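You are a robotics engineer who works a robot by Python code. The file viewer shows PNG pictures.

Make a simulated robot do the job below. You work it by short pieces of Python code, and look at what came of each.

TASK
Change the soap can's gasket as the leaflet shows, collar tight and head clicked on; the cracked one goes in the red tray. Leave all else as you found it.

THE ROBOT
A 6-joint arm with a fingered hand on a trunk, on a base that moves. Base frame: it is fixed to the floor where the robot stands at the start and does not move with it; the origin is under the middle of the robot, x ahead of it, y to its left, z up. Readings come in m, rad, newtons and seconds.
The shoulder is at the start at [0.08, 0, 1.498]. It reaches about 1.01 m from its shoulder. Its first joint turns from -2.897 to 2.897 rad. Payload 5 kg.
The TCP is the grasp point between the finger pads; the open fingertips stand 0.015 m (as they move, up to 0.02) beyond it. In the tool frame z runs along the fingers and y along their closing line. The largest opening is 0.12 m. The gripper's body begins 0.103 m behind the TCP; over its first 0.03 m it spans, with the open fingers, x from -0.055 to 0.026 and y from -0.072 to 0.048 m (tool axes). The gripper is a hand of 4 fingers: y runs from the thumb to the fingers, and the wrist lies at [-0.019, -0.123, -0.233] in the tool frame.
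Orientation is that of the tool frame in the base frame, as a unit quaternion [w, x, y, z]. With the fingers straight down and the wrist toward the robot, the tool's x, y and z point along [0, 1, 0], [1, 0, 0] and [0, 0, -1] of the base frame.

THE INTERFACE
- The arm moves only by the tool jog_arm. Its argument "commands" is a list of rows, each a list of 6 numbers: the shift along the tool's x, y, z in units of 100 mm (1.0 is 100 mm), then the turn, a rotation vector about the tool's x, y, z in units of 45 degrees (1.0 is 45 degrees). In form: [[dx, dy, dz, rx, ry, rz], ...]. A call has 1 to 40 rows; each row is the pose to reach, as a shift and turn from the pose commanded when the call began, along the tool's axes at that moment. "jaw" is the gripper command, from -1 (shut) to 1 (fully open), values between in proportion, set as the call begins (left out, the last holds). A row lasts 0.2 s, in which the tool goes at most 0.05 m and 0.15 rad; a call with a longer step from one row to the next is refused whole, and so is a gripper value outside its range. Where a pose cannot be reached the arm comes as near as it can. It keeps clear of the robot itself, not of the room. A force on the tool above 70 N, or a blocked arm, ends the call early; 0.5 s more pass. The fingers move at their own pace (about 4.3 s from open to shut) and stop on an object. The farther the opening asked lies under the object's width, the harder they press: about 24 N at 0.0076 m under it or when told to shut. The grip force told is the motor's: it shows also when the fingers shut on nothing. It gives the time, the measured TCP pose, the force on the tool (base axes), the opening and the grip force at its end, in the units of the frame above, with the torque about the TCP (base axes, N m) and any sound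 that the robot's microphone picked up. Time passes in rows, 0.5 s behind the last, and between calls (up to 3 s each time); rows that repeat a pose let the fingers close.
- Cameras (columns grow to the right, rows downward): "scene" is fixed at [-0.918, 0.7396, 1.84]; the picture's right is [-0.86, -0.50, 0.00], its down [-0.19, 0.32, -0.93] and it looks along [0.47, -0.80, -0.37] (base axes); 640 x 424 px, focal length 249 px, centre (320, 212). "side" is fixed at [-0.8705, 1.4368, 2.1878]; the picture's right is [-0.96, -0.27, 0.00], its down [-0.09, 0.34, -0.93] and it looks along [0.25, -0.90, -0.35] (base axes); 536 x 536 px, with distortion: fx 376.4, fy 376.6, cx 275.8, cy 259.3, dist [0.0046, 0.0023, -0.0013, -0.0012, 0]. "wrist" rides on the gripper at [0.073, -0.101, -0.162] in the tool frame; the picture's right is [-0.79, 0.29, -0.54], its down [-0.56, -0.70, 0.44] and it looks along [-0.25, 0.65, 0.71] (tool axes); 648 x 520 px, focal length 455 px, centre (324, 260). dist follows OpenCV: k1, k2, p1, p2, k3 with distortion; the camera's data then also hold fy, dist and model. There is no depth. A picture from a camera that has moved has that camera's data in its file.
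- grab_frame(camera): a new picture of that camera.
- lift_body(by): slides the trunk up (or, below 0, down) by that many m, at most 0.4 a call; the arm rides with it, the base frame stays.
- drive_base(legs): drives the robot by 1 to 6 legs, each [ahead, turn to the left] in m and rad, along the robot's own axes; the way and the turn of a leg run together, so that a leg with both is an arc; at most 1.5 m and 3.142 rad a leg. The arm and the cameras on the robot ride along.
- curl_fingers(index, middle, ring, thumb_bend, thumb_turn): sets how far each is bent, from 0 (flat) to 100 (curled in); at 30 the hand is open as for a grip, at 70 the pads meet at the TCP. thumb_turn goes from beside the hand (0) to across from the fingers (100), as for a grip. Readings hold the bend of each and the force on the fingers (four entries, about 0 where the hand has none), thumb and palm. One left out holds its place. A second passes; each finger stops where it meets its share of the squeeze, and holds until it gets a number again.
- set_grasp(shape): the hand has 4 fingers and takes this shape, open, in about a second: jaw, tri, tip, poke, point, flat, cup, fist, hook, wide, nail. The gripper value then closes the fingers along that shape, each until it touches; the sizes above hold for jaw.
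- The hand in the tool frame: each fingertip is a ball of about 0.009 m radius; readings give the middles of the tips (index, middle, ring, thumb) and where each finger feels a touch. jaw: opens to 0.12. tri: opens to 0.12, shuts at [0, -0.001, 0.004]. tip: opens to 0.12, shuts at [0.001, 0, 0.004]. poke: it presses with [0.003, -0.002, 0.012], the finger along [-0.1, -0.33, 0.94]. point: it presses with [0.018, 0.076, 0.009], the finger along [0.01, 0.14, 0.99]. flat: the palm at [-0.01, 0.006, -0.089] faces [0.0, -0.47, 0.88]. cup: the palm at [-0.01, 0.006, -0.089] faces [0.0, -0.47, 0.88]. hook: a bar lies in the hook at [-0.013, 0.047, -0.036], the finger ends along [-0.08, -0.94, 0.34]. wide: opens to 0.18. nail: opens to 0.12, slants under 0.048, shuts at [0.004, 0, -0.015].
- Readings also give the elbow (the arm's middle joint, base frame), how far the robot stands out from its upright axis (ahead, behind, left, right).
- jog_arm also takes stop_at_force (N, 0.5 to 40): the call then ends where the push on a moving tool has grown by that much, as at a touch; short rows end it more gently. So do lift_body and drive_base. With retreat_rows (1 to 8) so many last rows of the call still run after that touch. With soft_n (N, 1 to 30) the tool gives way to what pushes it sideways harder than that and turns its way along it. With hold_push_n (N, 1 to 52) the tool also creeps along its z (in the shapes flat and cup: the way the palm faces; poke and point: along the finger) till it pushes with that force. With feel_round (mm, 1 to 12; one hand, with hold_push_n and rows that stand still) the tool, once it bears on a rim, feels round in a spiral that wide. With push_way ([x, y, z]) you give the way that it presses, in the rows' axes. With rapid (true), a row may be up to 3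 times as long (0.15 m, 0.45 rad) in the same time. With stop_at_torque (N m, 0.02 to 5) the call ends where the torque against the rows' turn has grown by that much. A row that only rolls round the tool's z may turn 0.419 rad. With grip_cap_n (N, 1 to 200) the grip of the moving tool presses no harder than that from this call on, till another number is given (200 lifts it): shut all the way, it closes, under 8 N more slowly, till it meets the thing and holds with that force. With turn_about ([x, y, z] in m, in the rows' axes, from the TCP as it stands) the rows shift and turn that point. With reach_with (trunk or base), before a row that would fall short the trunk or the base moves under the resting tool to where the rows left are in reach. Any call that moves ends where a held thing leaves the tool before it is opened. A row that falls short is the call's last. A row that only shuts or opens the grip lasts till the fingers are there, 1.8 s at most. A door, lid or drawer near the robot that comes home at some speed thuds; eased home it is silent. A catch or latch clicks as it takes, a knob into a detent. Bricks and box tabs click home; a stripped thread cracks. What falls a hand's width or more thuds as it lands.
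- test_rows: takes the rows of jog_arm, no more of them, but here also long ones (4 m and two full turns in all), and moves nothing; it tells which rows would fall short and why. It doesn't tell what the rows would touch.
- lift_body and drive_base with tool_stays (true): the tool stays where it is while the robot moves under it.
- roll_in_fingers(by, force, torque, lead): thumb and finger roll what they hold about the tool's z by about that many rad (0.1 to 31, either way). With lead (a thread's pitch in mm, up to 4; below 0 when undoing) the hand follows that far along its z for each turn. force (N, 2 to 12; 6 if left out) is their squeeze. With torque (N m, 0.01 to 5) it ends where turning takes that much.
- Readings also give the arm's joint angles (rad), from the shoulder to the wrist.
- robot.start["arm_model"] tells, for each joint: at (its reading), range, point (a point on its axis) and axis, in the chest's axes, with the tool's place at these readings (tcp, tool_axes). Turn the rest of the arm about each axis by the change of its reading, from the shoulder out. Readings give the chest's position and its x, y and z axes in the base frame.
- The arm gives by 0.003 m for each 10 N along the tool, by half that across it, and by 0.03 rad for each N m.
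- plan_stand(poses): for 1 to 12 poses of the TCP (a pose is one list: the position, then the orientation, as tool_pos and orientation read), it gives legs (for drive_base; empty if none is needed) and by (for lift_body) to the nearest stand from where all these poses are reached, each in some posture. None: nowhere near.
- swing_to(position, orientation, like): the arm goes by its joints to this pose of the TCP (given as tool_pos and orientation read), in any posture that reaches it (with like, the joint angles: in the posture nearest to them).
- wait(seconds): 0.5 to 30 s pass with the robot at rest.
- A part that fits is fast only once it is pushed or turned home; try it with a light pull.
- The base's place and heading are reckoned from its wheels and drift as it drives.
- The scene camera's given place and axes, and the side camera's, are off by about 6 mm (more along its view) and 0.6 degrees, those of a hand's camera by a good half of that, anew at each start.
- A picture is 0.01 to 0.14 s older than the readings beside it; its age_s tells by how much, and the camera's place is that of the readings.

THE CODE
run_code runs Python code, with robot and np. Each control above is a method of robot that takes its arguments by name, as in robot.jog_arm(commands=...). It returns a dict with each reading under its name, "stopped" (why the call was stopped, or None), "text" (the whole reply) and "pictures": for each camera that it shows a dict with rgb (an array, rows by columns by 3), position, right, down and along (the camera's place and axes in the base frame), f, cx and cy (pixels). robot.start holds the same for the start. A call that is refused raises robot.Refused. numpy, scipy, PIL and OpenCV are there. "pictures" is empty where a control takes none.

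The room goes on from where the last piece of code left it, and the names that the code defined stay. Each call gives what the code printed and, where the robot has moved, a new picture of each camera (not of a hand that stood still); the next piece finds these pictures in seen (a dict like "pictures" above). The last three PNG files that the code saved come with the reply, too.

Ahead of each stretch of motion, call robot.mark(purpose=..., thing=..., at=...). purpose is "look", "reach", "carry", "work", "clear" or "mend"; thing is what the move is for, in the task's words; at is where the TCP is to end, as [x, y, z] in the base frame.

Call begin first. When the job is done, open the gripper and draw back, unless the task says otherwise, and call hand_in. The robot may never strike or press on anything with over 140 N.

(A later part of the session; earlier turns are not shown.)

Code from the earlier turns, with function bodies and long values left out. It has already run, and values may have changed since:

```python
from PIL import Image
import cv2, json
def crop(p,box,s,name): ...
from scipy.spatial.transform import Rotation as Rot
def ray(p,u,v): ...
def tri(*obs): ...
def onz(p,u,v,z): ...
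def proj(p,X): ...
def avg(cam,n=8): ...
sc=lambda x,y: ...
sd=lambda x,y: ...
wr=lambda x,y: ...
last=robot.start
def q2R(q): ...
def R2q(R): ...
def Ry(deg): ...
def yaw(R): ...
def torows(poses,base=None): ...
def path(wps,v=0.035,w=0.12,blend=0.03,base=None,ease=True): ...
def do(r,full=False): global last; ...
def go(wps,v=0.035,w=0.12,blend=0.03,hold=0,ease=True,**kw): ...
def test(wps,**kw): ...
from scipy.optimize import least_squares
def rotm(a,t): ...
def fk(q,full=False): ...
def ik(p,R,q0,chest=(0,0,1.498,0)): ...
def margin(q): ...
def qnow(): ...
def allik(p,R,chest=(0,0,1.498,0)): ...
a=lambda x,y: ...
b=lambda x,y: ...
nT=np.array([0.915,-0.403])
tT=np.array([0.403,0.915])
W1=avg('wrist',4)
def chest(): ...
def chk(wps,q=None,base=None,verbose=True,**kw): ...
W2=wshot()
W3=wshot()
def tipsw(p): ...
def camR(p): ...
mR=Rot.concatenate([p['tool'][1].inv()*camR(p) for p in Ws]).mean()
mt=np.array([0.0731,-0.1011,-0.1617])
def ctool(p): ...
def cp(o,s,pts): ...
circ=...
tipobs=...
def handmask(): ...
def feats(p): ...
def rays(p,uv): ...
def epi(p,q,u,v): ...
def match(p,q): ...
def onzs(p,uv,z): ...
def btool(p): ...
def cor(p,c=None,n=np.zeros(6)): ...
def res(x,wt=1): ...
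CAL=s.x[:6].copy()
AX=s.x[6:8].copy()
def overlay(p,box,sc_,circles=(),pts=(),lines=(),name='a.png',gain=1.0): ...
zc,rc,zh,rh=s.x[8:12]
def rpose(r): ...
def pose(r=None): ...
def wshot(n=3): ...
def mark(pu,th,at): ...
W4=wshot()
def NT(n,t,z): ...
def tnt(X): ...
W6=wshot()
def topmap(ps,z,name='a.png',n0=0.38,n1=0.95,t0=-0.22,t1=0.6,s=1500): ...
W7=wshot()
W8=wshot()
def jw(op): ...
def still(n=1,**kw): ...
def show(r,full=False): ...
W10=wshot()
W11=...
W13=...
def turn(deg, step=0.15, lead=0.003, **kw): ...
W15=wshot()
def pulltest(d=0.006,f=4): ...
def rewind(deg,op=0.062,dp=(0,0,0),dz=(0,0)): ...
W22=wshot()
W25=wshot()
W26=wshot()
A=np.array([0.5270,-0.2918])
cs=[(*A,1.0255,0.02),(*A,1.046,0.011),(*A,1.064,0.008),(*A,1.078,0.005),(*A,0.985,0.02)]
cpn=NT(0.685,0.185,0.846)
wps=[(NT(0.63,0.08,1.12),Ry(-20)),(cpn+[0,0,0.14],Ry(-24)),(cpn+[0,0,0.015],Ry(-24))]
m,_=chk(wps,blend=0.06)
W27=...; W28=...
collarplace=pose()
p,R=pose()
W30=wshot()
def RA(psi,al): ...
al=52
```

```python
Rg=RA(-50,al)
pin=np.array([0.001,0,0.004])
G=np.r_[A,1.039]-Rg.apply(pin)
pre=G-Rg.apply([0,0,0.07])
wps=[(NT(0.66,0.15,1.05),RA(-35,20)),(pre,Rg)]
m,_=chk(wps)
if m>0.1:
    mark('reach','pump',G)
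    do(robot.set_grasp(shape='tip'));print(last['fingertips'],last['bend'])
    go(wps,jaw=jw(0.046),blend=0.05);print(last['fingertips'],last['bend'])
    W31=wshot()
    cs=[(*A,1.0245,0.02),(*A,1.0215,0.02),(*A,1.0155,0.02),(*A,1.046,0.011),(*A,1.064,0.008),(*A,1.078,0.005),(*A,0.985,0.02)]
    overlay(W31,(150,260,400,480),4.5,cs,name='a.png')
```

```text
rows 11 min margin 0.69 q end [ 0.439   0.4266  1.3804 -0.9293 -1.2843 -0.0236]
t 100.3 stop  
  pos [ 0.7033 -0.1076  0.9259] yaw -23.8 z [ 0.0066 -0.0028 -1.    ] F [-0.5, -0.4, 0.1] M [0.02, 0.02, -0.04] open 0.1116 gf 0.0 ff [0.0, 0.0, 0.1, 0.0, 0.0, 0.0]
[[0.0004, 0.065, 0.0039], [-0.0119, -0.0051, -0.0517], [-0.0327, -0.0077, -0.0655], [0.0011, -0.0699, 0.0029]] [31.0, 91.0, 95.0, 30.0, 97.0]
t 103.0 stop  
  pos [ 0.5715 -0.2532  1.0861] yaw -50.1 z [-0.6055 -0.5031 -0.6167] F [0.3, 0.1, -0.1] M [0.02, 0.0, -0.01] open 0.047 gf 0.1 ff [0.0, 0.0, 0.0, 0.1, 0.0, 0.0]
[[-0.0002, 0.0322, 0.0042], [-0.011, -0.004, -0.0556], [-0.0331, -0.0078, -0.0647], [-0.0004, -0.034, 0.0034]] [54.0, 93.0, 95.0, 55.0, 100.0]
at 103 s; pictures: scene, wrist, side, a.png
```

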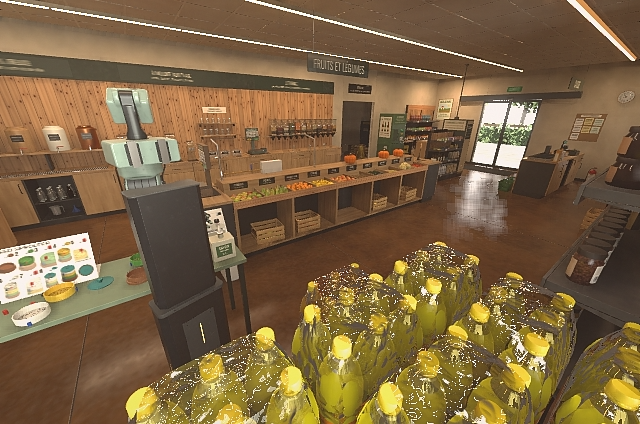

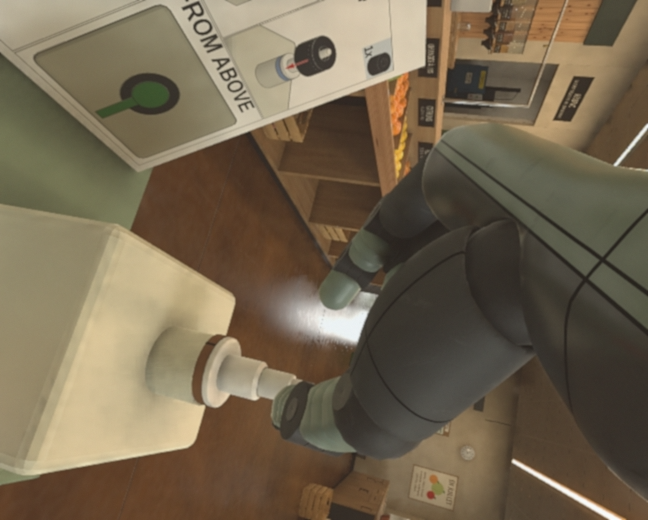

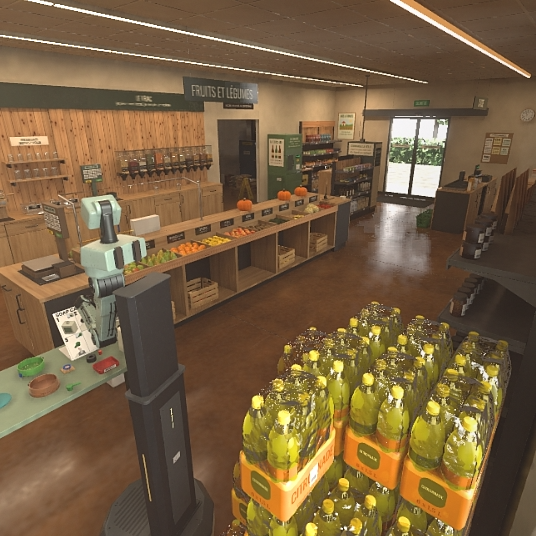

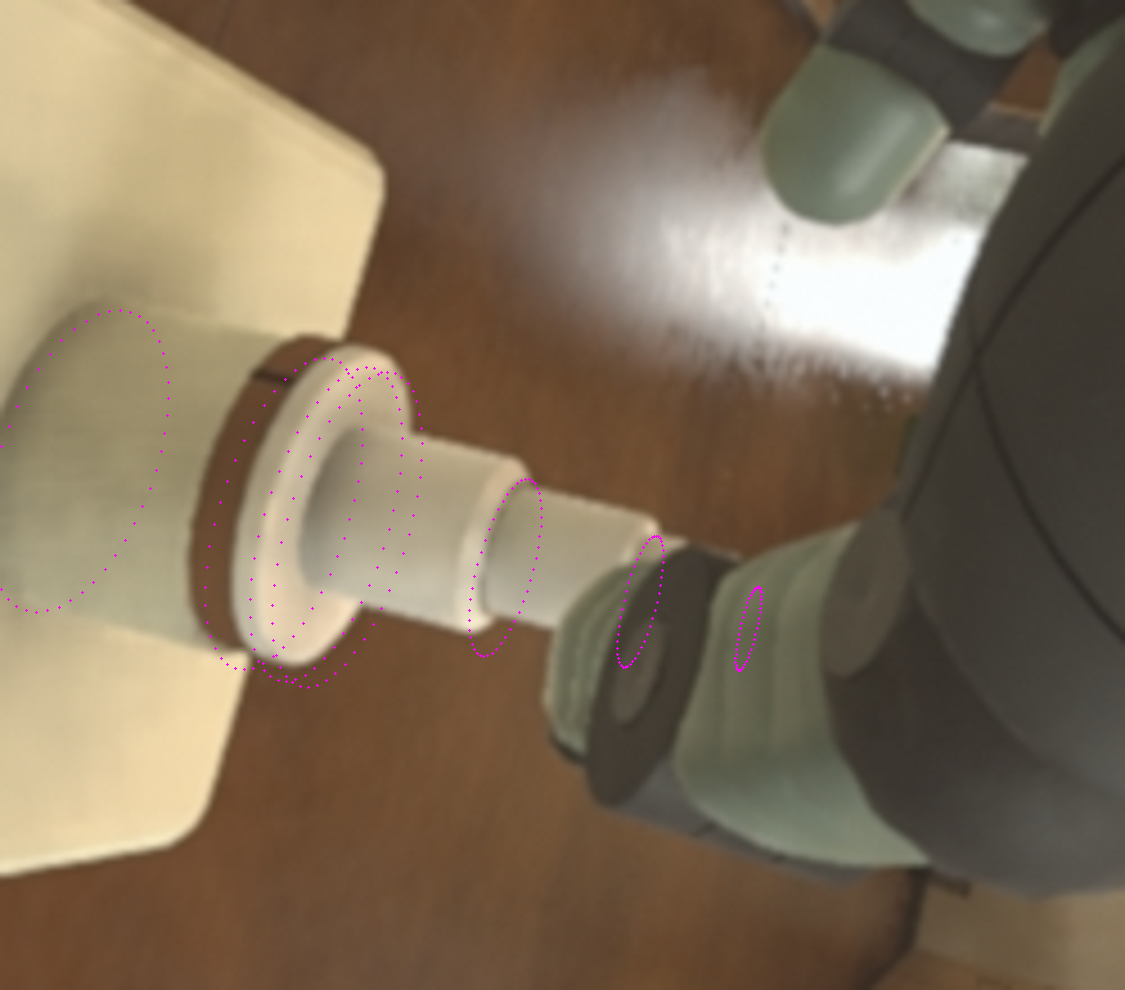

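```python
import itertools,time
t0_=time.time()
views=[W1,W2,W3,W4,W6,W7,W8,W10,W11,W13,W15,W22,W25,W26,W27,W28,W30,W31]
names='W1,W2,W3,W4,W6,W7,W8,W10,W11,W13,W15,W22,W25,W26,W27,W28,W30,W31'.split(',')
# leaflet plane
u,v=match(W1,W26);XX=np.array([tri((cor(W1),*a_),(cor(W26),*b_))[0] for a_,b_ in zip(u,v)])
u,v=match(W1,W2);XX=np.array([tri((cor(W1),*a_),(cor(W2),*b_))[0] for a_,b_ in zip(u,v)]);XX=XX[(XX[:,2]>0.84)&(XX[:,2]<1.1)&(XX[:,0]<1)]
NN=np.array([tnt(x) for x in XX]);pf=np.polyfit(NN[:,2],NN[:,0],1);print(pf,np.polyval(pf,0.825))
O_=NT(0.768,0.265,0.825);e1=-np.r_[tT,0];sl=np.arctan(pf[0]);e2=np.r_[nT*np.sin(sl),np.cos(sl)]
sR=2000
aa,bb=np.meshgrid(np.arange(0,0.42,1/sR),np.arange(0.3,0,-1/sR))
XP=O_+aa[...,None]*e1+bb[...,None]*e2
def rect(p):
    q=cor(p);uv=(proj(q,XP)-0.5).astype(np.float32)
    m=(cv2.remap(handmask(),uv[...,0],uv[...,1],cv2.INTER_NEAREST)>0)&((XP-q['position'])@q['along']>0)
    g=cv2.remap(cv2.cvtColor(p['rgb'],cv2.COLOR_RGB2GRAY),uv[...,0],uv[...,1],cv2.INTER_CUBIC).astype(np.float32)
    return g,m,uv+0.5
RS={n:rect(p) for n,p in zip(names,views)}
g1,m1,uv1=RS['W1']
cn_=cv2.goodFeaturesToTrack(cv2.GaussianBlur(g1,(0,0),2),80,0.02,35,mask=cv2.erode(m1.astype(np.uint8),np.ones((50,50),np.uint8)),blockSize=15)[:,0].astype(int)
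tracks=[]
h=20;sr=18
for x,y in cn_:
    if min(x,y)<h+sr or x>g1.shape[1]-h-sr-1 or y>g1.shape[0]-h-sr-1: continue
    T=g1[y-h:y+h+1,x-h:x+h+1];tr=[(0,uv1[y,x])]
    for k,n in enumerate(names[1:],1):
        g,m,uv=RS[n]
        if not m[y-h-8:y+h+9,x-h-8:x+h+9].all(): continue
        C=cv2.matchTemplate(cv2.GaussianBlur(g,(0,0),1)[y-h-sr:y+h+sr+1,x-h-sr:x+h+sr+1],T,cv2.TM_CCOEFF_NORMED)
        j,i=np.unravel_index(C.argmax(),C.shape)
        if C.max()<0.93 or min(i,j)==0 or max(i,j)==2*sr: continue
        dx=0.5*(C[j,i-1]-C[j,i+1])/(C[j,i-1]-2*C[j,i]+C[j,i+1]);dy=0.5*(C[j-1,i]-C[j+1,i])/(C[j-1,i]-2*C[j,i]+C[j+1,i])
        X=O_+(x+i-sr+dx)/sR*e1+(0.3-(y+j-sr+dy)/sR)*e2
        tr.append((k,proj(cor(views[k]),X)))
    if len(tr)>=3: tracks.append((XP[y,x],tr))
print(len(tracks),{n:sum(any(k==i for k,_ in tr) for _,tr in tracks) for i,n in enumerate(names)},time.time()-t0_)
crop(W28,(10,95,150,215),8,'a.png');crop(W30,(0,190,120,300),8,'b.png')
```

```text
[0.5931 0.2636] 0.7529356477440571
56 {'W1': 56, 'W2': 17, 'W3': 0, 'W4': 0, 'W6': 19, 'W7': 12, 'W8': 12, 'W10': 17, 'W11': 0, 'W13': 0, 'W15': 22, 'W22': 25, 'W25': 35, 'W26': 46, 'W27': 3, 'W28': 2, 'W30': 6, 'W31': 3} 1.7738559246063232
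at 103 s; pictures: a.png, b.png
```

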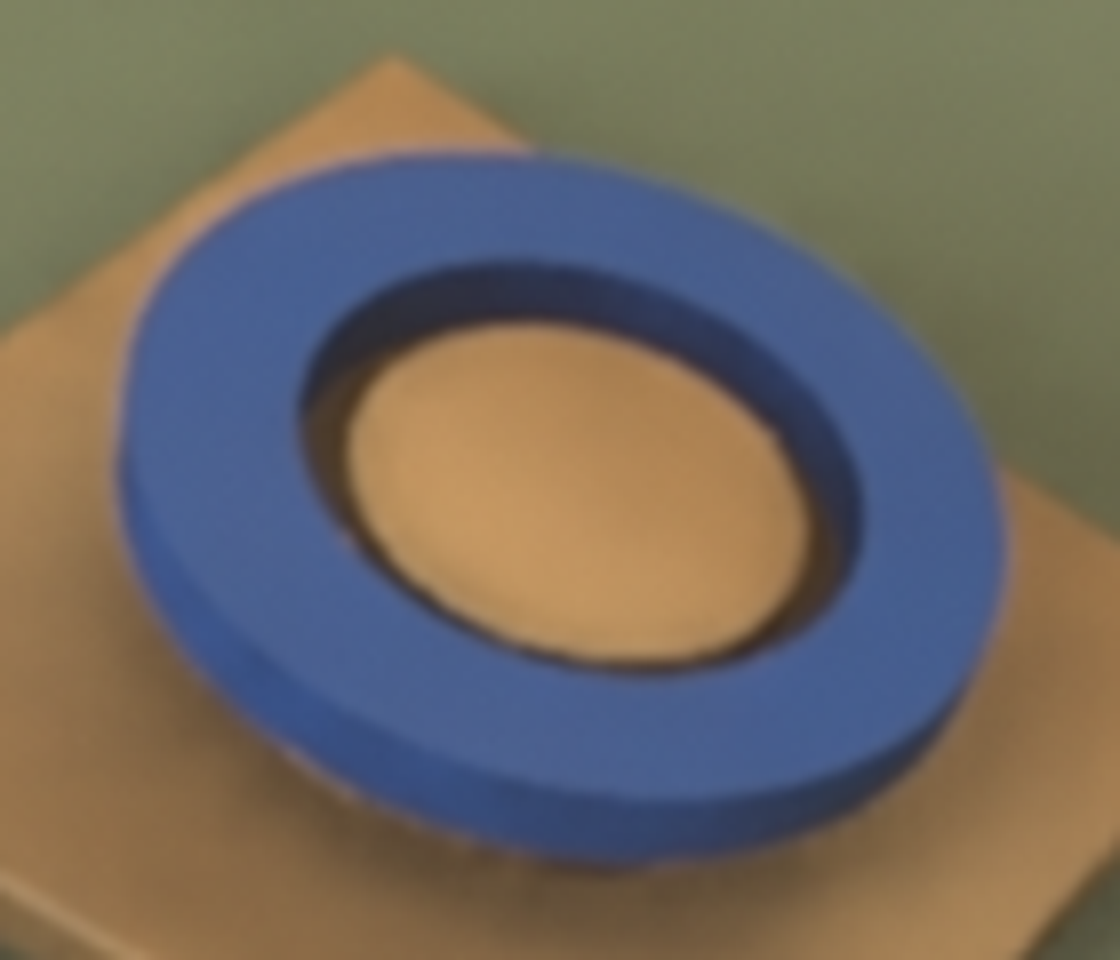

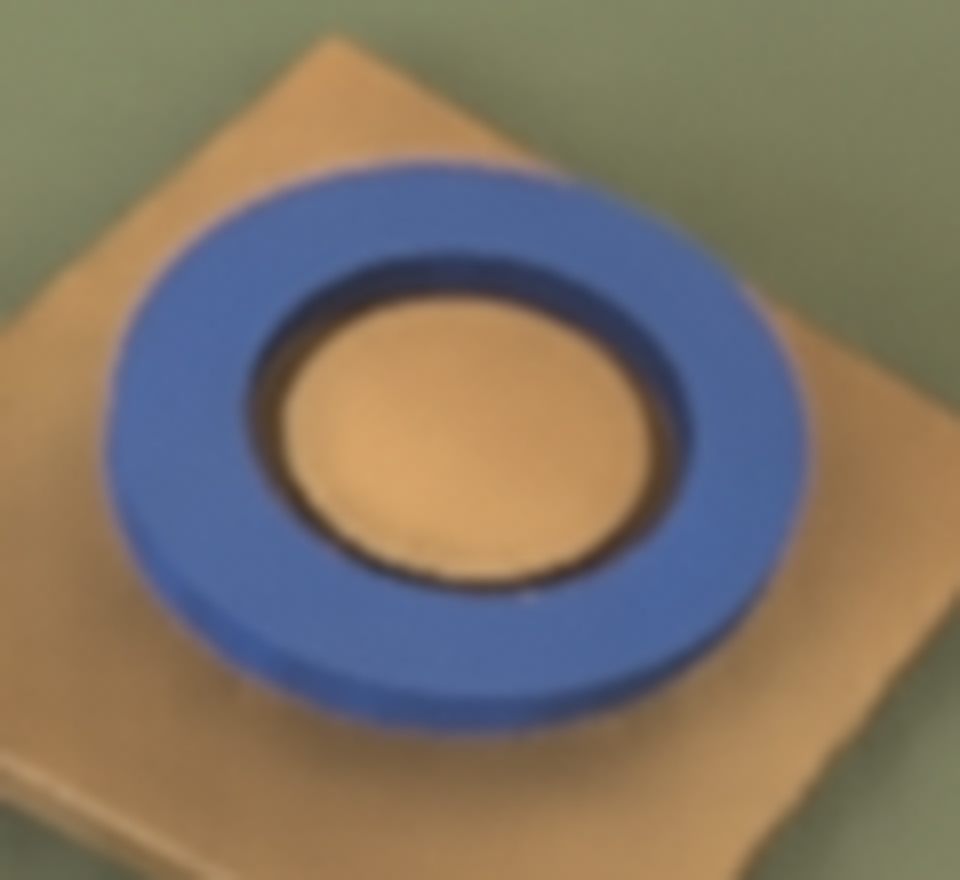

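```python
TH=np.linspace(0,2*np.pi,181)
def cdist(q,uv,c,e1_=(1,0,0),e2_=(0,1,0)):
    X=np.array(c[:3])+c[3]*(np.outer(np.cos(TH),e1_)+np.outer(np.sin(TH),e2_));U=proj(q,X)
    M=(U[1:]+U[:-1])/2;T=U[1:]-U[:-1];T/=np.linalg.norm(T,axis=1)[:,None]
    i=np.argmin(((uv[:,None]-M[None])**2).sum(-1),1);d=uv-M[i];return d[:,0]*T[i,1]-d[:,1]*T[i,0]
CO={'collar':circ['collar']+[(W11,cp((170,300),6,[(380,327),(300,343),(225,390),(170,470),(151,560),(168,680),(240,785),(330,840),(410,852),(490,833),(622,680),(633,610),(520,375),(450,337)])),
   (W4,cp((220,260),5,[(205,360),(130,375),(55,430),(8,540),(25,685),(115,798),(240,842),(330,825),(300,385)])),
   (W13,cp((220,250),5,[(470,181),(400,194),(335,238),(292,330),(290,450),(560,197),(630,238)]))],
 'headtop':circ['headtop'],
 'flange':[(W26,cp((170,300),6,[(400,355),(330,368),(270,405),(440,358),(480,745),(540,700),(575,645)])),
   (W31,cp((150,260),4.5,[(378,350),(400,372),(410,420),(355,610),(330,648),(300,664),(263,630),(251,565),(265,480),(310,390)]))],
 'shoulder':[(W31,cp((150,260),4.5,[(510,457),(526,475),(472,632),(490,620),(455,590),(463,530),(485,478)]))],
 'gout':[(W28,cp((10,95),8,[(450,148),(300,172),(190,245),(128,370),(150,510),(280,668),(480,775),(660,800),(860,755),(975,655),(1006,545),(965,405),(830,260),(650,175)])),
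   (W30,cp((0,190),8,[(430,158),(280,188),(160,280),(110,400),(150,535),(290,655),(490,699),(690,640),(790,530),(807,430),(750,290),(600,190)])),
   (W8,cp((335,80),8,[(370,184),(320,210),(301,280),(340,400),(440,505),(560,548),(630,525),(651,460),(610,345),(520,245),(440,198)])),
   (W7,cp((320,90),8,[(370,230),(315,258),(298,330),(345,450),(450,550),(545,580),(612,555),(635,490),(590,370),(490,275)])),
   (W6,cp((170,135),9,[(480,188),(385,222),(338,320),(600,225),(690,310),(728,410),(690,505),(590,540)]))],
 'gin':[(W28,cp((10,95),8,[(510,258),(380,290),(300,410),(350,545),(480,638),(640,678),(790,640),(865,520),(810,385),(660,285)])),
   (W30,cp((0,190),8,[(450,250),(320,288),(247,405),(300,530),(480,598),(630,555),(694,440),(630,315)])),
   (W8,cp((335,80),8,[(415,248),(372,285),(385,370),(460,450),(540,482),(588,430),(555,335),(490,275)]))]}
vi={id(p):i for i,p in enumerate(views)}
ti=np.array([i for i,(X,tr) in enumerate(tracks) for _ in tr]);tv=np.array([k for X,tr in tracks for k,_ in tr]);tu=np.array([u for X,tr in tracks for _,u in tr],float)
def res2(x,wt=1,parts=False):
    c=x[:6];g=x[6:24];N=x[24:].reshape(-1,6)
    V=[cor(p,c,n) for p,n in zip(views,N)]
    fs=1+g[17]
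    for q in V: q['f']=455.3*fs
    cc={'collar':(*g[0:2],g[4],g[5]),'headtop':(*g[0:2],g[6],g[7]),'flange':(*g[2:4],g[8],g[9]),'shoulder':(*g[2:4],g[10],g[11]),'gout':(*g[12:15],g[15]),'gin':(*g[12:15],g[16])}
    rc_=np.concatenate([cdist(V[vi[id(p)]],uv,cc[n])/0.6 for n,obs in CO.items() for p,uv in obs])
    Pp=np.array([q['position'] for q in V])[tv];M=np.array([[q['right'],q['down'],q['along']] for q in V])[tv]
    d=np.einsum('ni,nij->nj',np.c_[(tu-[324,260])/(455.3*fs),np.ones(len(tu))],M);d/=np.linalg.norm(d,axis=1)[:,None]
    Pm=np.eye(3)-d[:,:,None]*d[:,None];Aa=np.zeros((len(tracks),3,3));Bb=np.zeros((len(tracks),3))
    np.add.at(Aa,ti,Pm);np.add.at(Bb,ti,np.einsum('nij,nj->ni',Pm,Pp));X=np.linalg.solve(Aa,Bb[...,None])[...,0]
    L=np.einsum('nij,nj->ni',M,X[ti]-Pp);rt=((L[:,:2]/L[:,2:]*455.3*fs+[324,260])-tu).ravel()/0.4
    rf=np.concatenate([wt*(proj(cor(p,c),btool(p)[0]+btool(p)[1].apply(p['tips'][i]))-uv)/2 for p,i,uv in tipobs])
    if parts: return rc_,rt,rf
    dd=np.r_[rc_,rt,rf];dd=dd*np.sqrt(2/(np.sqrt(1+dd*dd)+1))
    return np.r_[c[:3]/0.0035,c[3:]/0.006,dd,N[:,:3].ravel()/0.0006,N[:,3:].ravel()/0.0012,(g[0:2]-g[2:4])/0.001,g[17]/0.01]
x0=np.r_[CAL,AX,A,zc,rc,zh,rh,1.023,0.02,1.045,0.011,NT(0.705,0.313,0.85),0.02,0.012,0,np.zeros(6*len(views))]
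for wt in (0,1):
    s2=least_squares(res2,x0,x_scale=0.001,args=(wt,),max_nfev=15);x0=s2.x
    sg=np.sqrt(np.diag(np.linalg.inv(s2.jac.T@s2.jac)))
    print(wt,'cal',s2.x[:6],sg[:6],'\n g',s2.x[6:24],s2.cost,[np.sqrt((a**2).mean()) for a in res2(s2.x,1,True)])
print(np.round(s2.x[24:].reshape(-1,6)*1000,1))
```

```text
0 cal [ 0.0002 -0.0092 -0.0057  0.0029  0.0043  0.0028] [0.0005 0.0008 0.0013 0.0011 0.0011 0.0012] 
 g [ 0.5253 -0.2915  0.5258 -0.2919  1.0234  0.0268  1.0873  0.0166  1.0192  0.0208  1.0417  0.0114  0.7724  0.005   0.8415  0.0209  0.0134 -0.0017] 68.18719877621922 [np.float64(0.7637085441392409), np.float64(0.18294925880629576), np.float64(1.0225780150827322)]
1 cal [ 0.0001 -0.0089 -0.0067  0.0032  0.0043  0.0027] [0.0005 0.0007 0.0009 0.0011 0.0011 0.0012] 
 g [ 0.5254 -0.2915  0.5261 -0.2921  1.0248  0.0268  1.0886  0.0166  1.0198  0.0208  1.0423  0.0114  0.7725  0.0049  0.8426  0.0209  0.0134 -0.0022] 70.00589276759277 [np.float64(0.7640430852348643), np.float64(0.1829977175554167), np.float64(0.6332195790653701)]
[[ 0.2  0.8  0.1 -0.2  0.1  1.1]
 [-0.2 -0.2  0.1 -0.5  0.4  0.9]
 [-0.3 -0.2  0.1 -0.   0.3  0. ]
 [-0.1  0.3 -0.3  0.1  0.  -0. ]
 [-0.6 -0.5 -0.4 -0.8  1.  -0.4]
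 [ 0.5  0.1  0.4 -0.2 -0.2  0.5]
 [ 0.   0.3 -0.1 -0.   0.1 -0.3]
 [ 0.2  0.   0.1 -0.4  0.   0.5]
 [ 0.  -0.3  0.1 -0.2  0.   0. ]
 [ 0.5 -0.1 -0.3  0.   0.1  0. ]
 [ 0.4 -0.4 -0.3  0.6  0.3 -1.3]
 [ 0.   0.   0.4  0.2 -0.6 -0. ]
 [-0.7 -0.9 -0.2  0.3  0.3 -1.1]
 [ 0.5  0.5 -0.4  1.1  0.4  0.3]
 [ 0.4  0.5  0.  -0.3  0.2  0.4]
 [ 0.1 -0.4 -0.2  0.9  0.3 -0.5]
 [-0.5 -0.1  0.9 -0.2 -0.3  0.1]
 [-0.5  0.4 -0.1  0.1 -0.7 -0.1]]
at 103 s; pictures: none, as the robot has not moved
```

```python
CAL=s2.x[:6].copy();A=np.array([0.5262,-0.2920]);GN=s2.x[18:21].copy()
cs=[(*A,1.0198,0.0208),(*A,1.0168,0.0208),(*A,1.0108,0.0208),(*A,1.0423,0.0114),(*A,1.060,0.0082),(*A,1.075,0.005),(*A,0.981,0.0208)]
pin=np.array([0.0002,-0.0008,0.0038])
G=np.r_[A,1.035]-Rg.apply(pin)
mark('reach','pump',G)
r=go([(G,Rg)],v=0.005,ease=False,stop_at_force=4)
W32=wshot()
overlay(W32,(150,230,400,450),4.5,cs,name='a.png',pts=[btool(W32)[0]+btool(W32)[1].apply(pin)])
print(btool(W32)[0]+btool(W32)[1].apply(pin))
```

```text
t 106.4 stop  
  pos [ 0.5276 -0.2915  1.0388] yaw -50.1 z [-0.6047 -0.5047 -0.6162] F [-0.1, 0.4, -0.2] M [0.02, -0.01, 0.02] open 0.047 gf 0.0 ff [0.0, 0.1, 0.0, 0.1, 0.0, 0.0]
[ 0.5259 -0.2932  1.0354]
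at 106 s; pictures: scene, wrist, side, a.png
```

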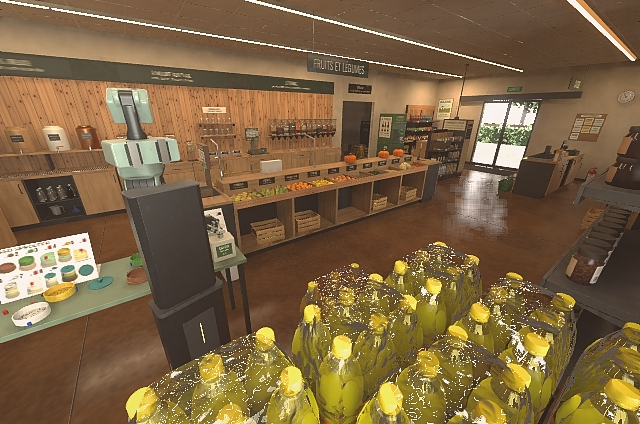

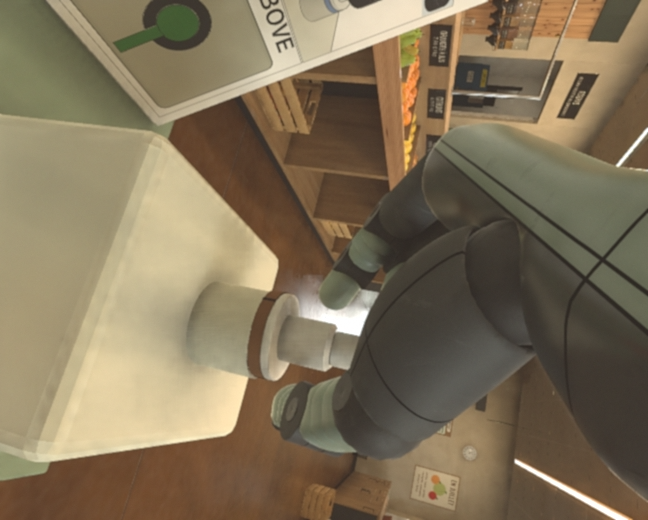

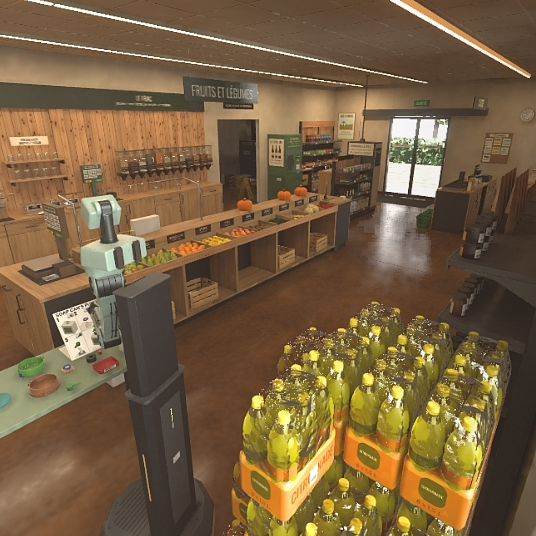

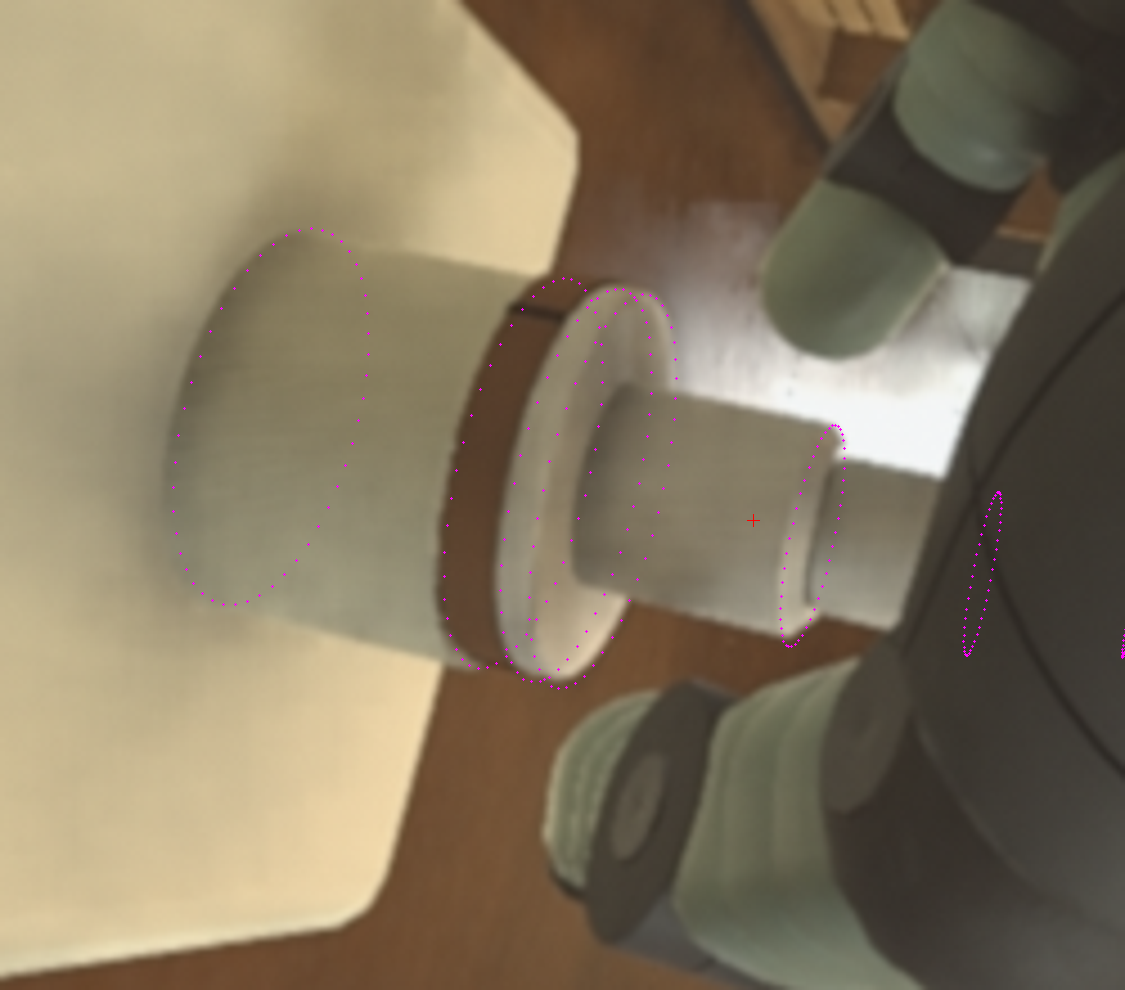

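```python
still(jaw=-1);print(last['fingertips'])
W33=wshot();pumpgrip=pose()
p,R=pose()
mark('work','pump',p+[0,0,0.07])
go([(p+[0,0,0.07],R)],v=0.005,ease=False,stop_at_force=12)
W34=wshot()
overlay(W33,(150,230,400,450),4,cs,name='a.png')
overlay(W34,(50,230,400,450),3.5,cs,name='b.png')
```

```text
t 108.8 stop  
  pos [ 0.5272 -0.2903  1.0391] yaw -50.1 z [-0.6064 -0.5072 -0.6124] F [-0.3, 1.2, 0.5] M [-0.03, -0.07, 0.0] open 0.0175 gf 23.5 ff [21.4, 0.1, 0.1, 0.0, 21.3, 0.1]
   {'mean force': [-0.55, -0.05, 0.14], 'touch': [[0.0025, 0.0116, 0.0048], None, None, [-0.0002, -0.0099, 0.0031]]}
[[0.0027, 0.0172, 0.0049], [-0.0106, -0.004, -0.0651], [-0.033, -0.0075, -0.0724], [0.0006, -0.0172, 0.0028]]
t 112.0 stop  
  pos [ 0.5288 -0.292   1.1098] yaw -50.0 z [-0.6053 -0.507  -0.6137] F [0.0, 0.4, 0.2] M [0.02, 0.0, -0.02] open 0.0169 gf 23.8 ff [22.2, 0.1, 0.1, 0.0, 22.0, 0.0]
   {'touch': [[0.0029, 0.0115, 0.0049], None, None, [0.0012, -0.0105, 0.003]]}
at 112 s; pictures: scene, wrist, side, a.png, b.png
```

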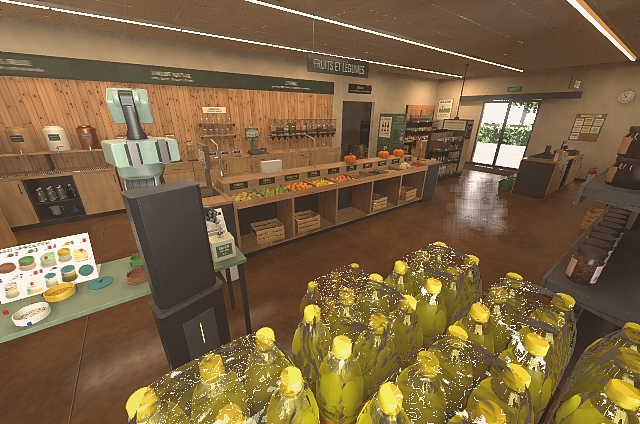

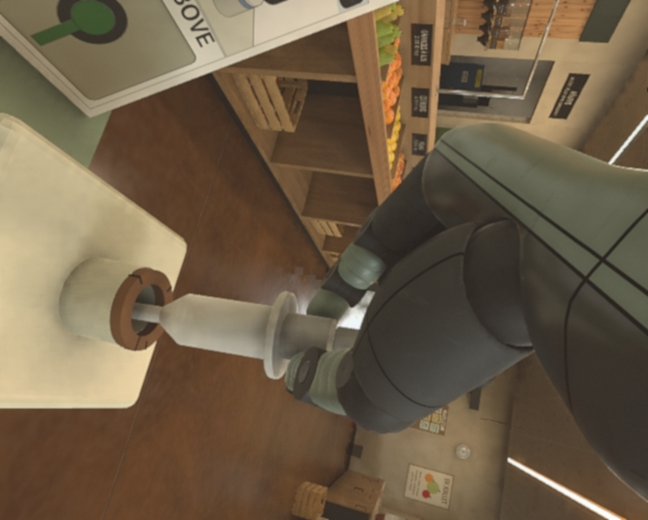

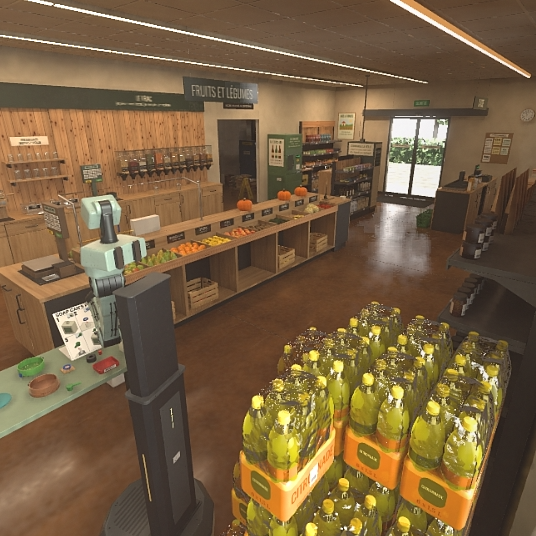

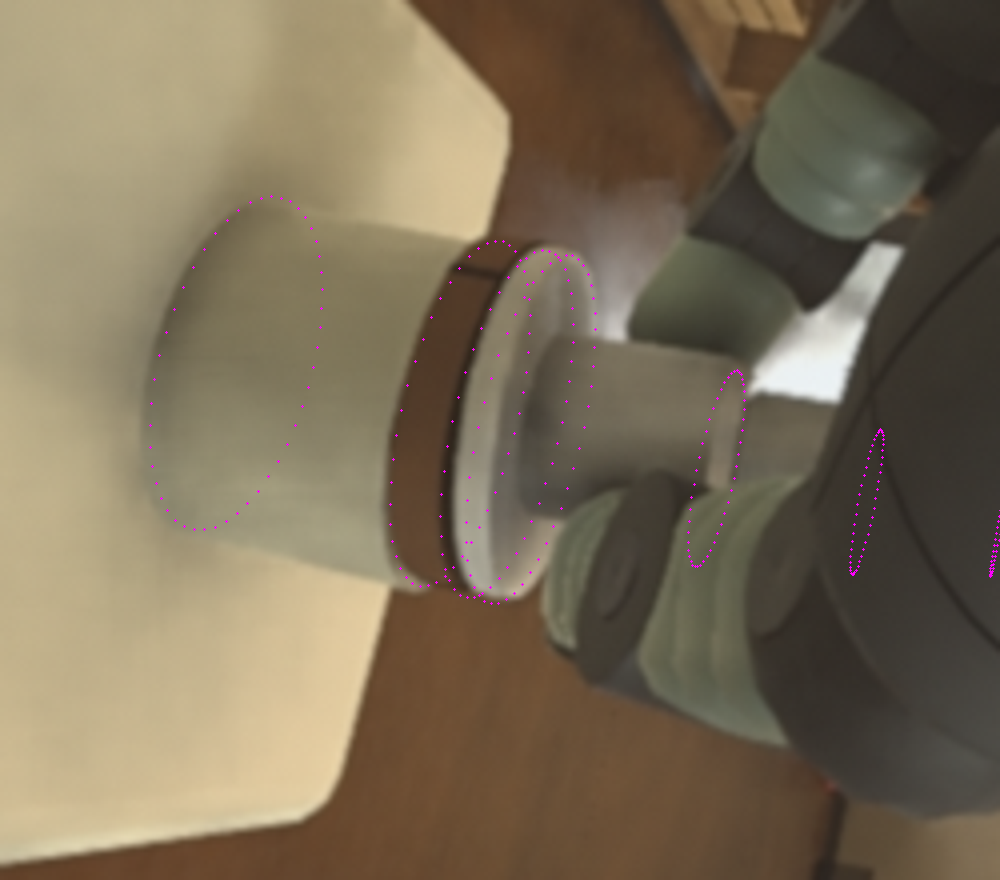

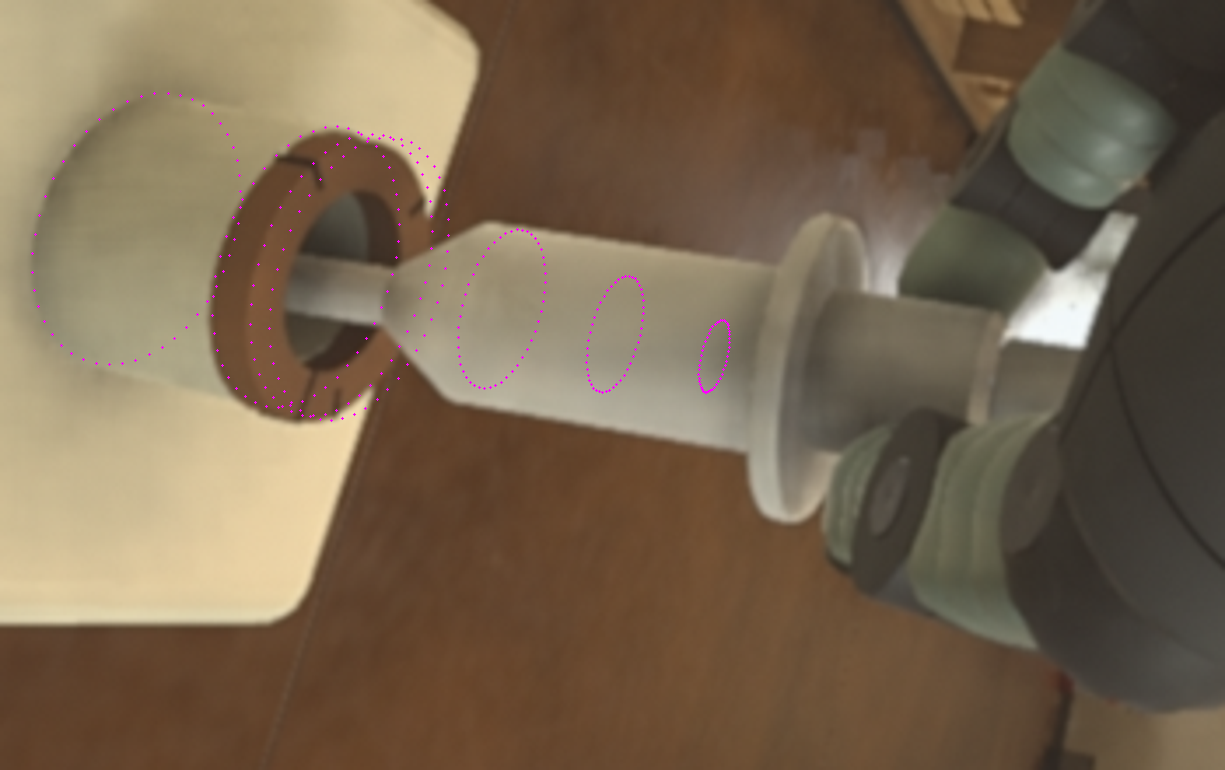

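```python
p,R=pumpgrip
top=p+[0.0005,-0.0008,0.21]
m,_=chk([(top,R)],v=0.018)
mark('work','pump',top)
go([(top,pose()[1])],v=0.018)
W35=wshot();S35=avg('scene',6)
crop(S35,(195,185,250,270),12,'b.png')
overlay(W35,(0,200,400,420),3.2,cs,name='a.png',lines=[((*A,1.03),(*A,1.25))],pts=[(*A,z) for z in np.arange(1.04,1.24,0.02)])
```

```text
rows 10 min margin 0.51 q end [ 0.5407  0.5344  1.7076 -0.8144 -1.4968 -0.4235]
t 114.5 stop  
  pos [ 0.5293 -0.2912  1.2484] yaw -50.1 z [-0.6064 -0.5072 -0.6124] F [0.1, 0.8, 0.3] M [0.01, 0.01, -0.01] open 0.0174 gf 23.8 ff [21.7, 0.0, 0.0, 0.1, 21.6, 0.0]
   {'touch': [[0.0062, 0.0124, 0.0055], None, None, [0.0029, -0.0103, 0.0032]]}
at 114 s; pictures: scene, wrist, side, b.png, a.png
```

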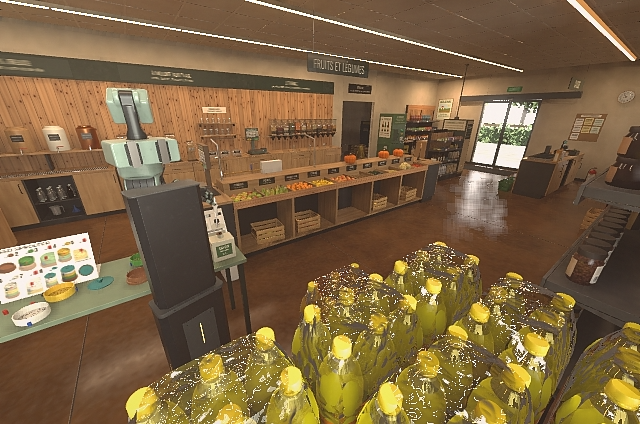

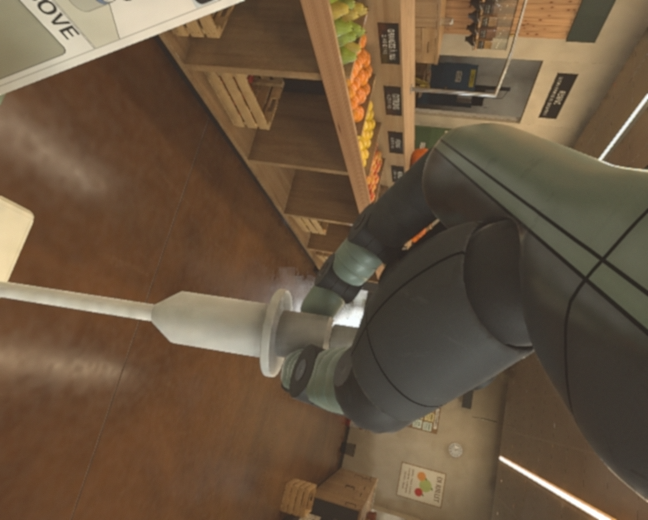

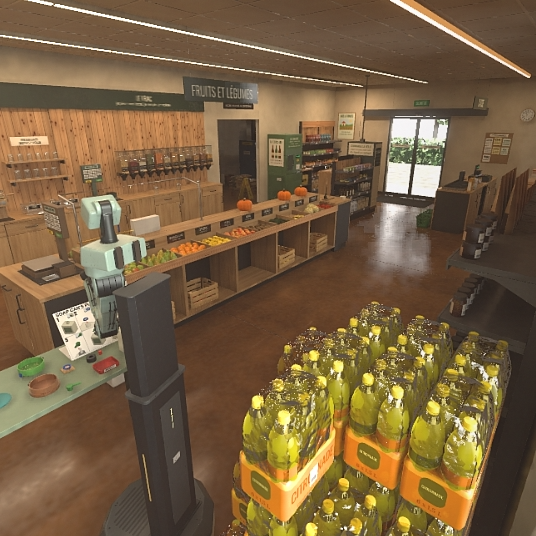

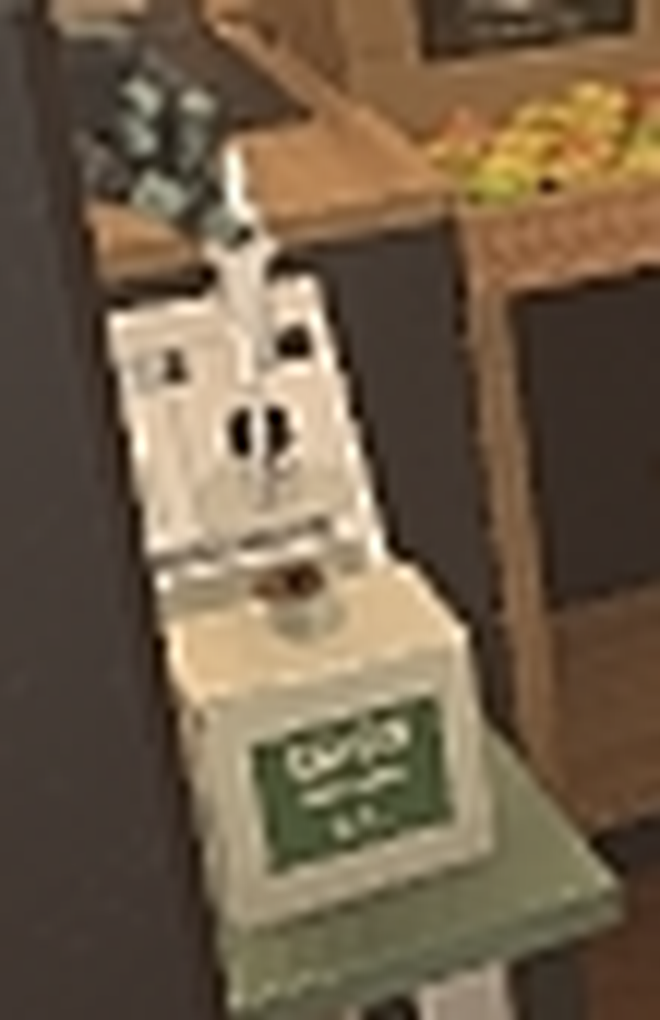

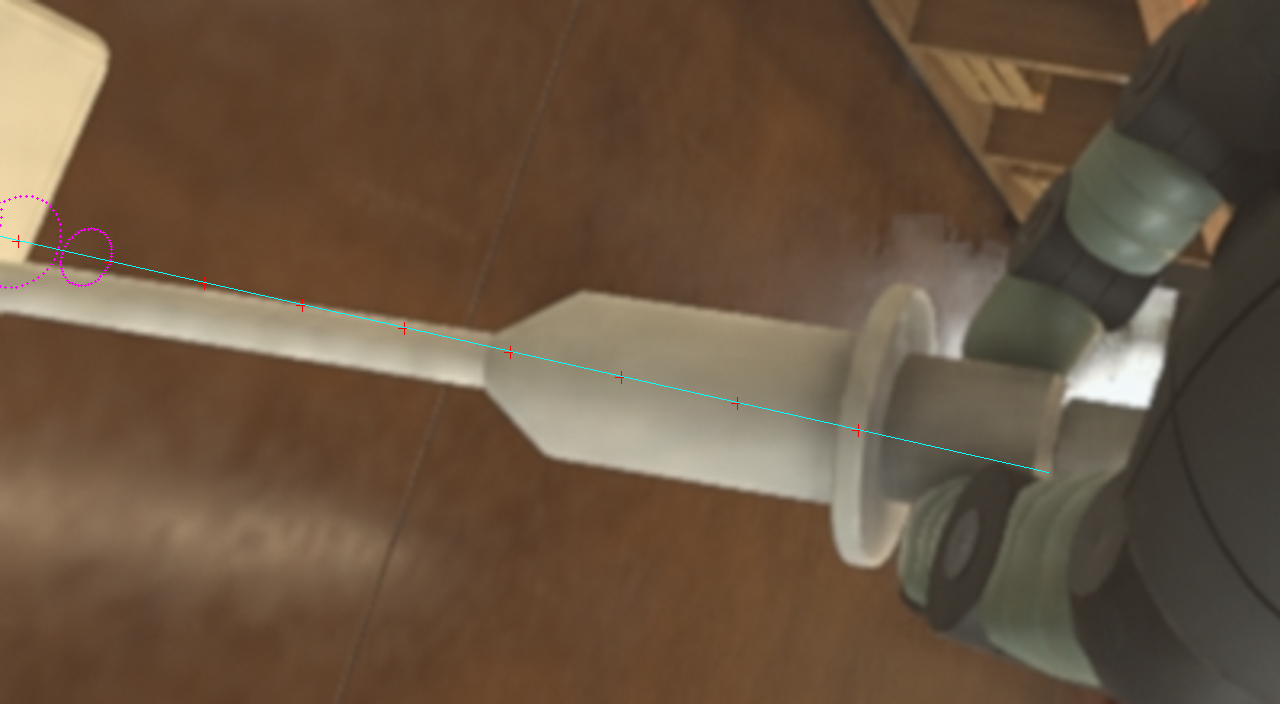

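```python
from scipy.ndimage import map_coordinates,gaussian_filter
def toolcam():
    M=(Rot.from_rotvec(CAL[3:6])*mR).as_matrix();q={'f':455.3,'cx':324.,'cy':260.,'position':mt+CAL[:3]};q['right'],q['down'],q['along']=M.T;return q
TC=toolcam()
PD=dict(rb=0.0128,sb=0.049,rt=0.0045,sc=0.063)
def frame(d):
    a=np.cross(d,[0.1,1,0.2]);a/=np.linalg.norm(a);return a,np.cross(d,a)
def pumpcontour(q,o,d,D=PD):
    """points and tangents on the visible outline; o = middle of the flange's top, d toward the tube's tip"""
    v=np.array(q['position'])-o;w=v-(v@d)*d;L=np.linalg.norm(w);w/=L;s_=np.cross(d,w)
    P_=[];T_=[];K=[]
    for r,s0,s1,n in [(D['rb'],0.012,D['sb']-0.003,10),(D['rt'],D['sc']+0.005,0.16,16)]:
        for sg in (-1,1):
            c=r/L;e=c*w+sg*np.sqrt(1-c*c)*s_
            for s in np.linspace(s0,s1,n): P_.append(o+s*d+r*e);T_.append(d);K.append(0)
    for sg in (-1,1):
        k=(D['rt']-D['rb'])/(D['sc']-D['sb']);c=np.clip((D['rb']+k*(v@d-D['sb']))/L,-1,1);e=c*w+sg*np.sqrt(1-c*c)*s_
        for f_ in (0.3,0.5,0.7):
            s=D['sb']+f_*(D['sc']-D['sb']);P_.append(o+s*d+(D['rb']+k*(s-D['sb']))*e);T_.append(d+k*e);K.append(1)
    above=(v@d)<0
    for s,a0,a1,n in [(0.003 if above else 0,-80,80,16),(0 if above else 0.003,100,135,5),(0 if above else 0.003,-135,-100,5)]:
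        for a in np.radians(np.linspace(a0,a1,n)):
            P_.append(o+s*d+0.0206*(np.cos(a)*w+np.sin(a)*s_));T_.append(-np.sin(a)*w+np.cos(a)*s_);K.append(2)
    return np.array(P_),np.array(T_),np.array(K)
def edgesnap(img,U,Nn,rg):
    ts=np.arange(-rg,rg+0.01,0.25);X=U[:,None]+ts[None,:,None]*Nn[:,None]-0.5
    pr=np.stack([map_coordinates(img[...,c],[X[...,1],X[...,0]],order=3,mode='nearest') for c in range(3)],-1)
    g=np.linalg.norm(np.gradient(pr,0.25,axis=1),axis=2);gw=g*np.exp(-0.5*(ts/(rg*1.0))**2);i=gw.argmax(1)
    ok=(i>0)&(i<len(ts)-1)&(g.max(1)>5)&(U[:,0]>3)&(U[:,0]<645)&(U[:,1]>3)&(U[:,1]<517)
    return U+ts[i][:,None]*Nn,ok
def fitpump(p,o,d,q=None,dims=False,rgs=(10,7,5,3,2,2),name='a.png',box=(0,200,400,420),sc_=3.2,so=0.01):
    q=q or TC;img=gaussian_filter(p['rgb'].astype(float),(0.7,0.7,0));o0=np.array(o,float);d0=np.array(d)/np.linalg.norm(d);a,b=frame(d0)
    x=np.zeros(9);keys=list(PD)
    def un(x):
        d=d0+x[3]*a+x[4]*b;return o0+x[:3],d/np.linalg.norm(d),{k:PD[k]+(x[5+i] if dims else 0) for i,k in enumerate(keys)}
    for rg in rgs:
        P_,T_,K=pumpcontour(q,*un(x));U=proj(q,P_);Tn=proj(q,P_+1e-4*T_)-U;Tn/=np.linalg.norm(Tn,axis=1)[:,None];Nn=np.c_[Tn[:,1],-Tn[:,0]]
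        E,ok=edgesnap(img,U,Nn,rg)
        def rs(x):
            e=((proj(q,pumpcontour(q,*un(x))[0])-E)*Nn).sum(1)[ok]/max(0.4,rg/5);e=np.sign(e)*np.sqrt(np.log1p(e*e))
            return np.r_[e,x[:3]/so,x[3:5]/0.3,x[5:]/0.003]
        x=least_squares(rs,x,x_scale=[1e-3]*3+[1e-2]*2+[1e-3]*4,max_nfev=30).x
    o,d,D=un(x);U=proj(q,pumpcontour(q,o,d,D)[0])
    im=np.array(Image.fromarray(p['rgb']).crop(box).resize((int((box[2]-box[0])*sc_),int((box[3]-box[1])*sc_)),Image.BICUBIC))
    for u,k in zip(U,ok): cv2.circle(im,tuple(int(round(t)) for t in (u-box[:2])*sc_),2,(255,0,255) if k else (0,0,255),-1)
    Image.fromarray(im).save(name)
    print('pump o',o,'d',d,'med err %.2f'%np.median(abs(((U-E)*Nn).sum(1)[ok])),ok.sum(),D if dims else '')
    return o,d,D
dt=np.array([np.sin(np.radians(al)),0,np.cos(np.radians(al))])
o35,d35,D=fitpump(W35,np.array([0.0045,0.001,0.0043])+0.014*dt,dt+[0,-0.07,0],dims=True,so=0.002)
PD.update(D)
o34,d34,_=fitpump(W34,np.array([0.002,0.0005,0.004])+0.014*dt,dt+[0,-0.04,0],name='b.png',so=0.002)
print(pose()[1].apply(d35),btool(W34)[1].apply(d34))
```

```text
pump o [ 0.0165 -0.0005  0.0121] d [ 0.7981 -0.0802  0.5972] med err 0.01 81 {'rb': np.float64(0.012817014847953468), 'sb': np.float64(0.05213912523071872), 'rt': np.float64(0.004283314560338705), 'sc': np.float64(0.06565755584675133)}
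pump o [0.0138 0.0001 0.0125] d [ 0.78   -0.0556  0.6233] med err 0.01 59 
[-0.0394  0.0729 -0.9966] [-0.0468  0.033  -0.9984]
at 114 s; pictures: a.png, b.png
```

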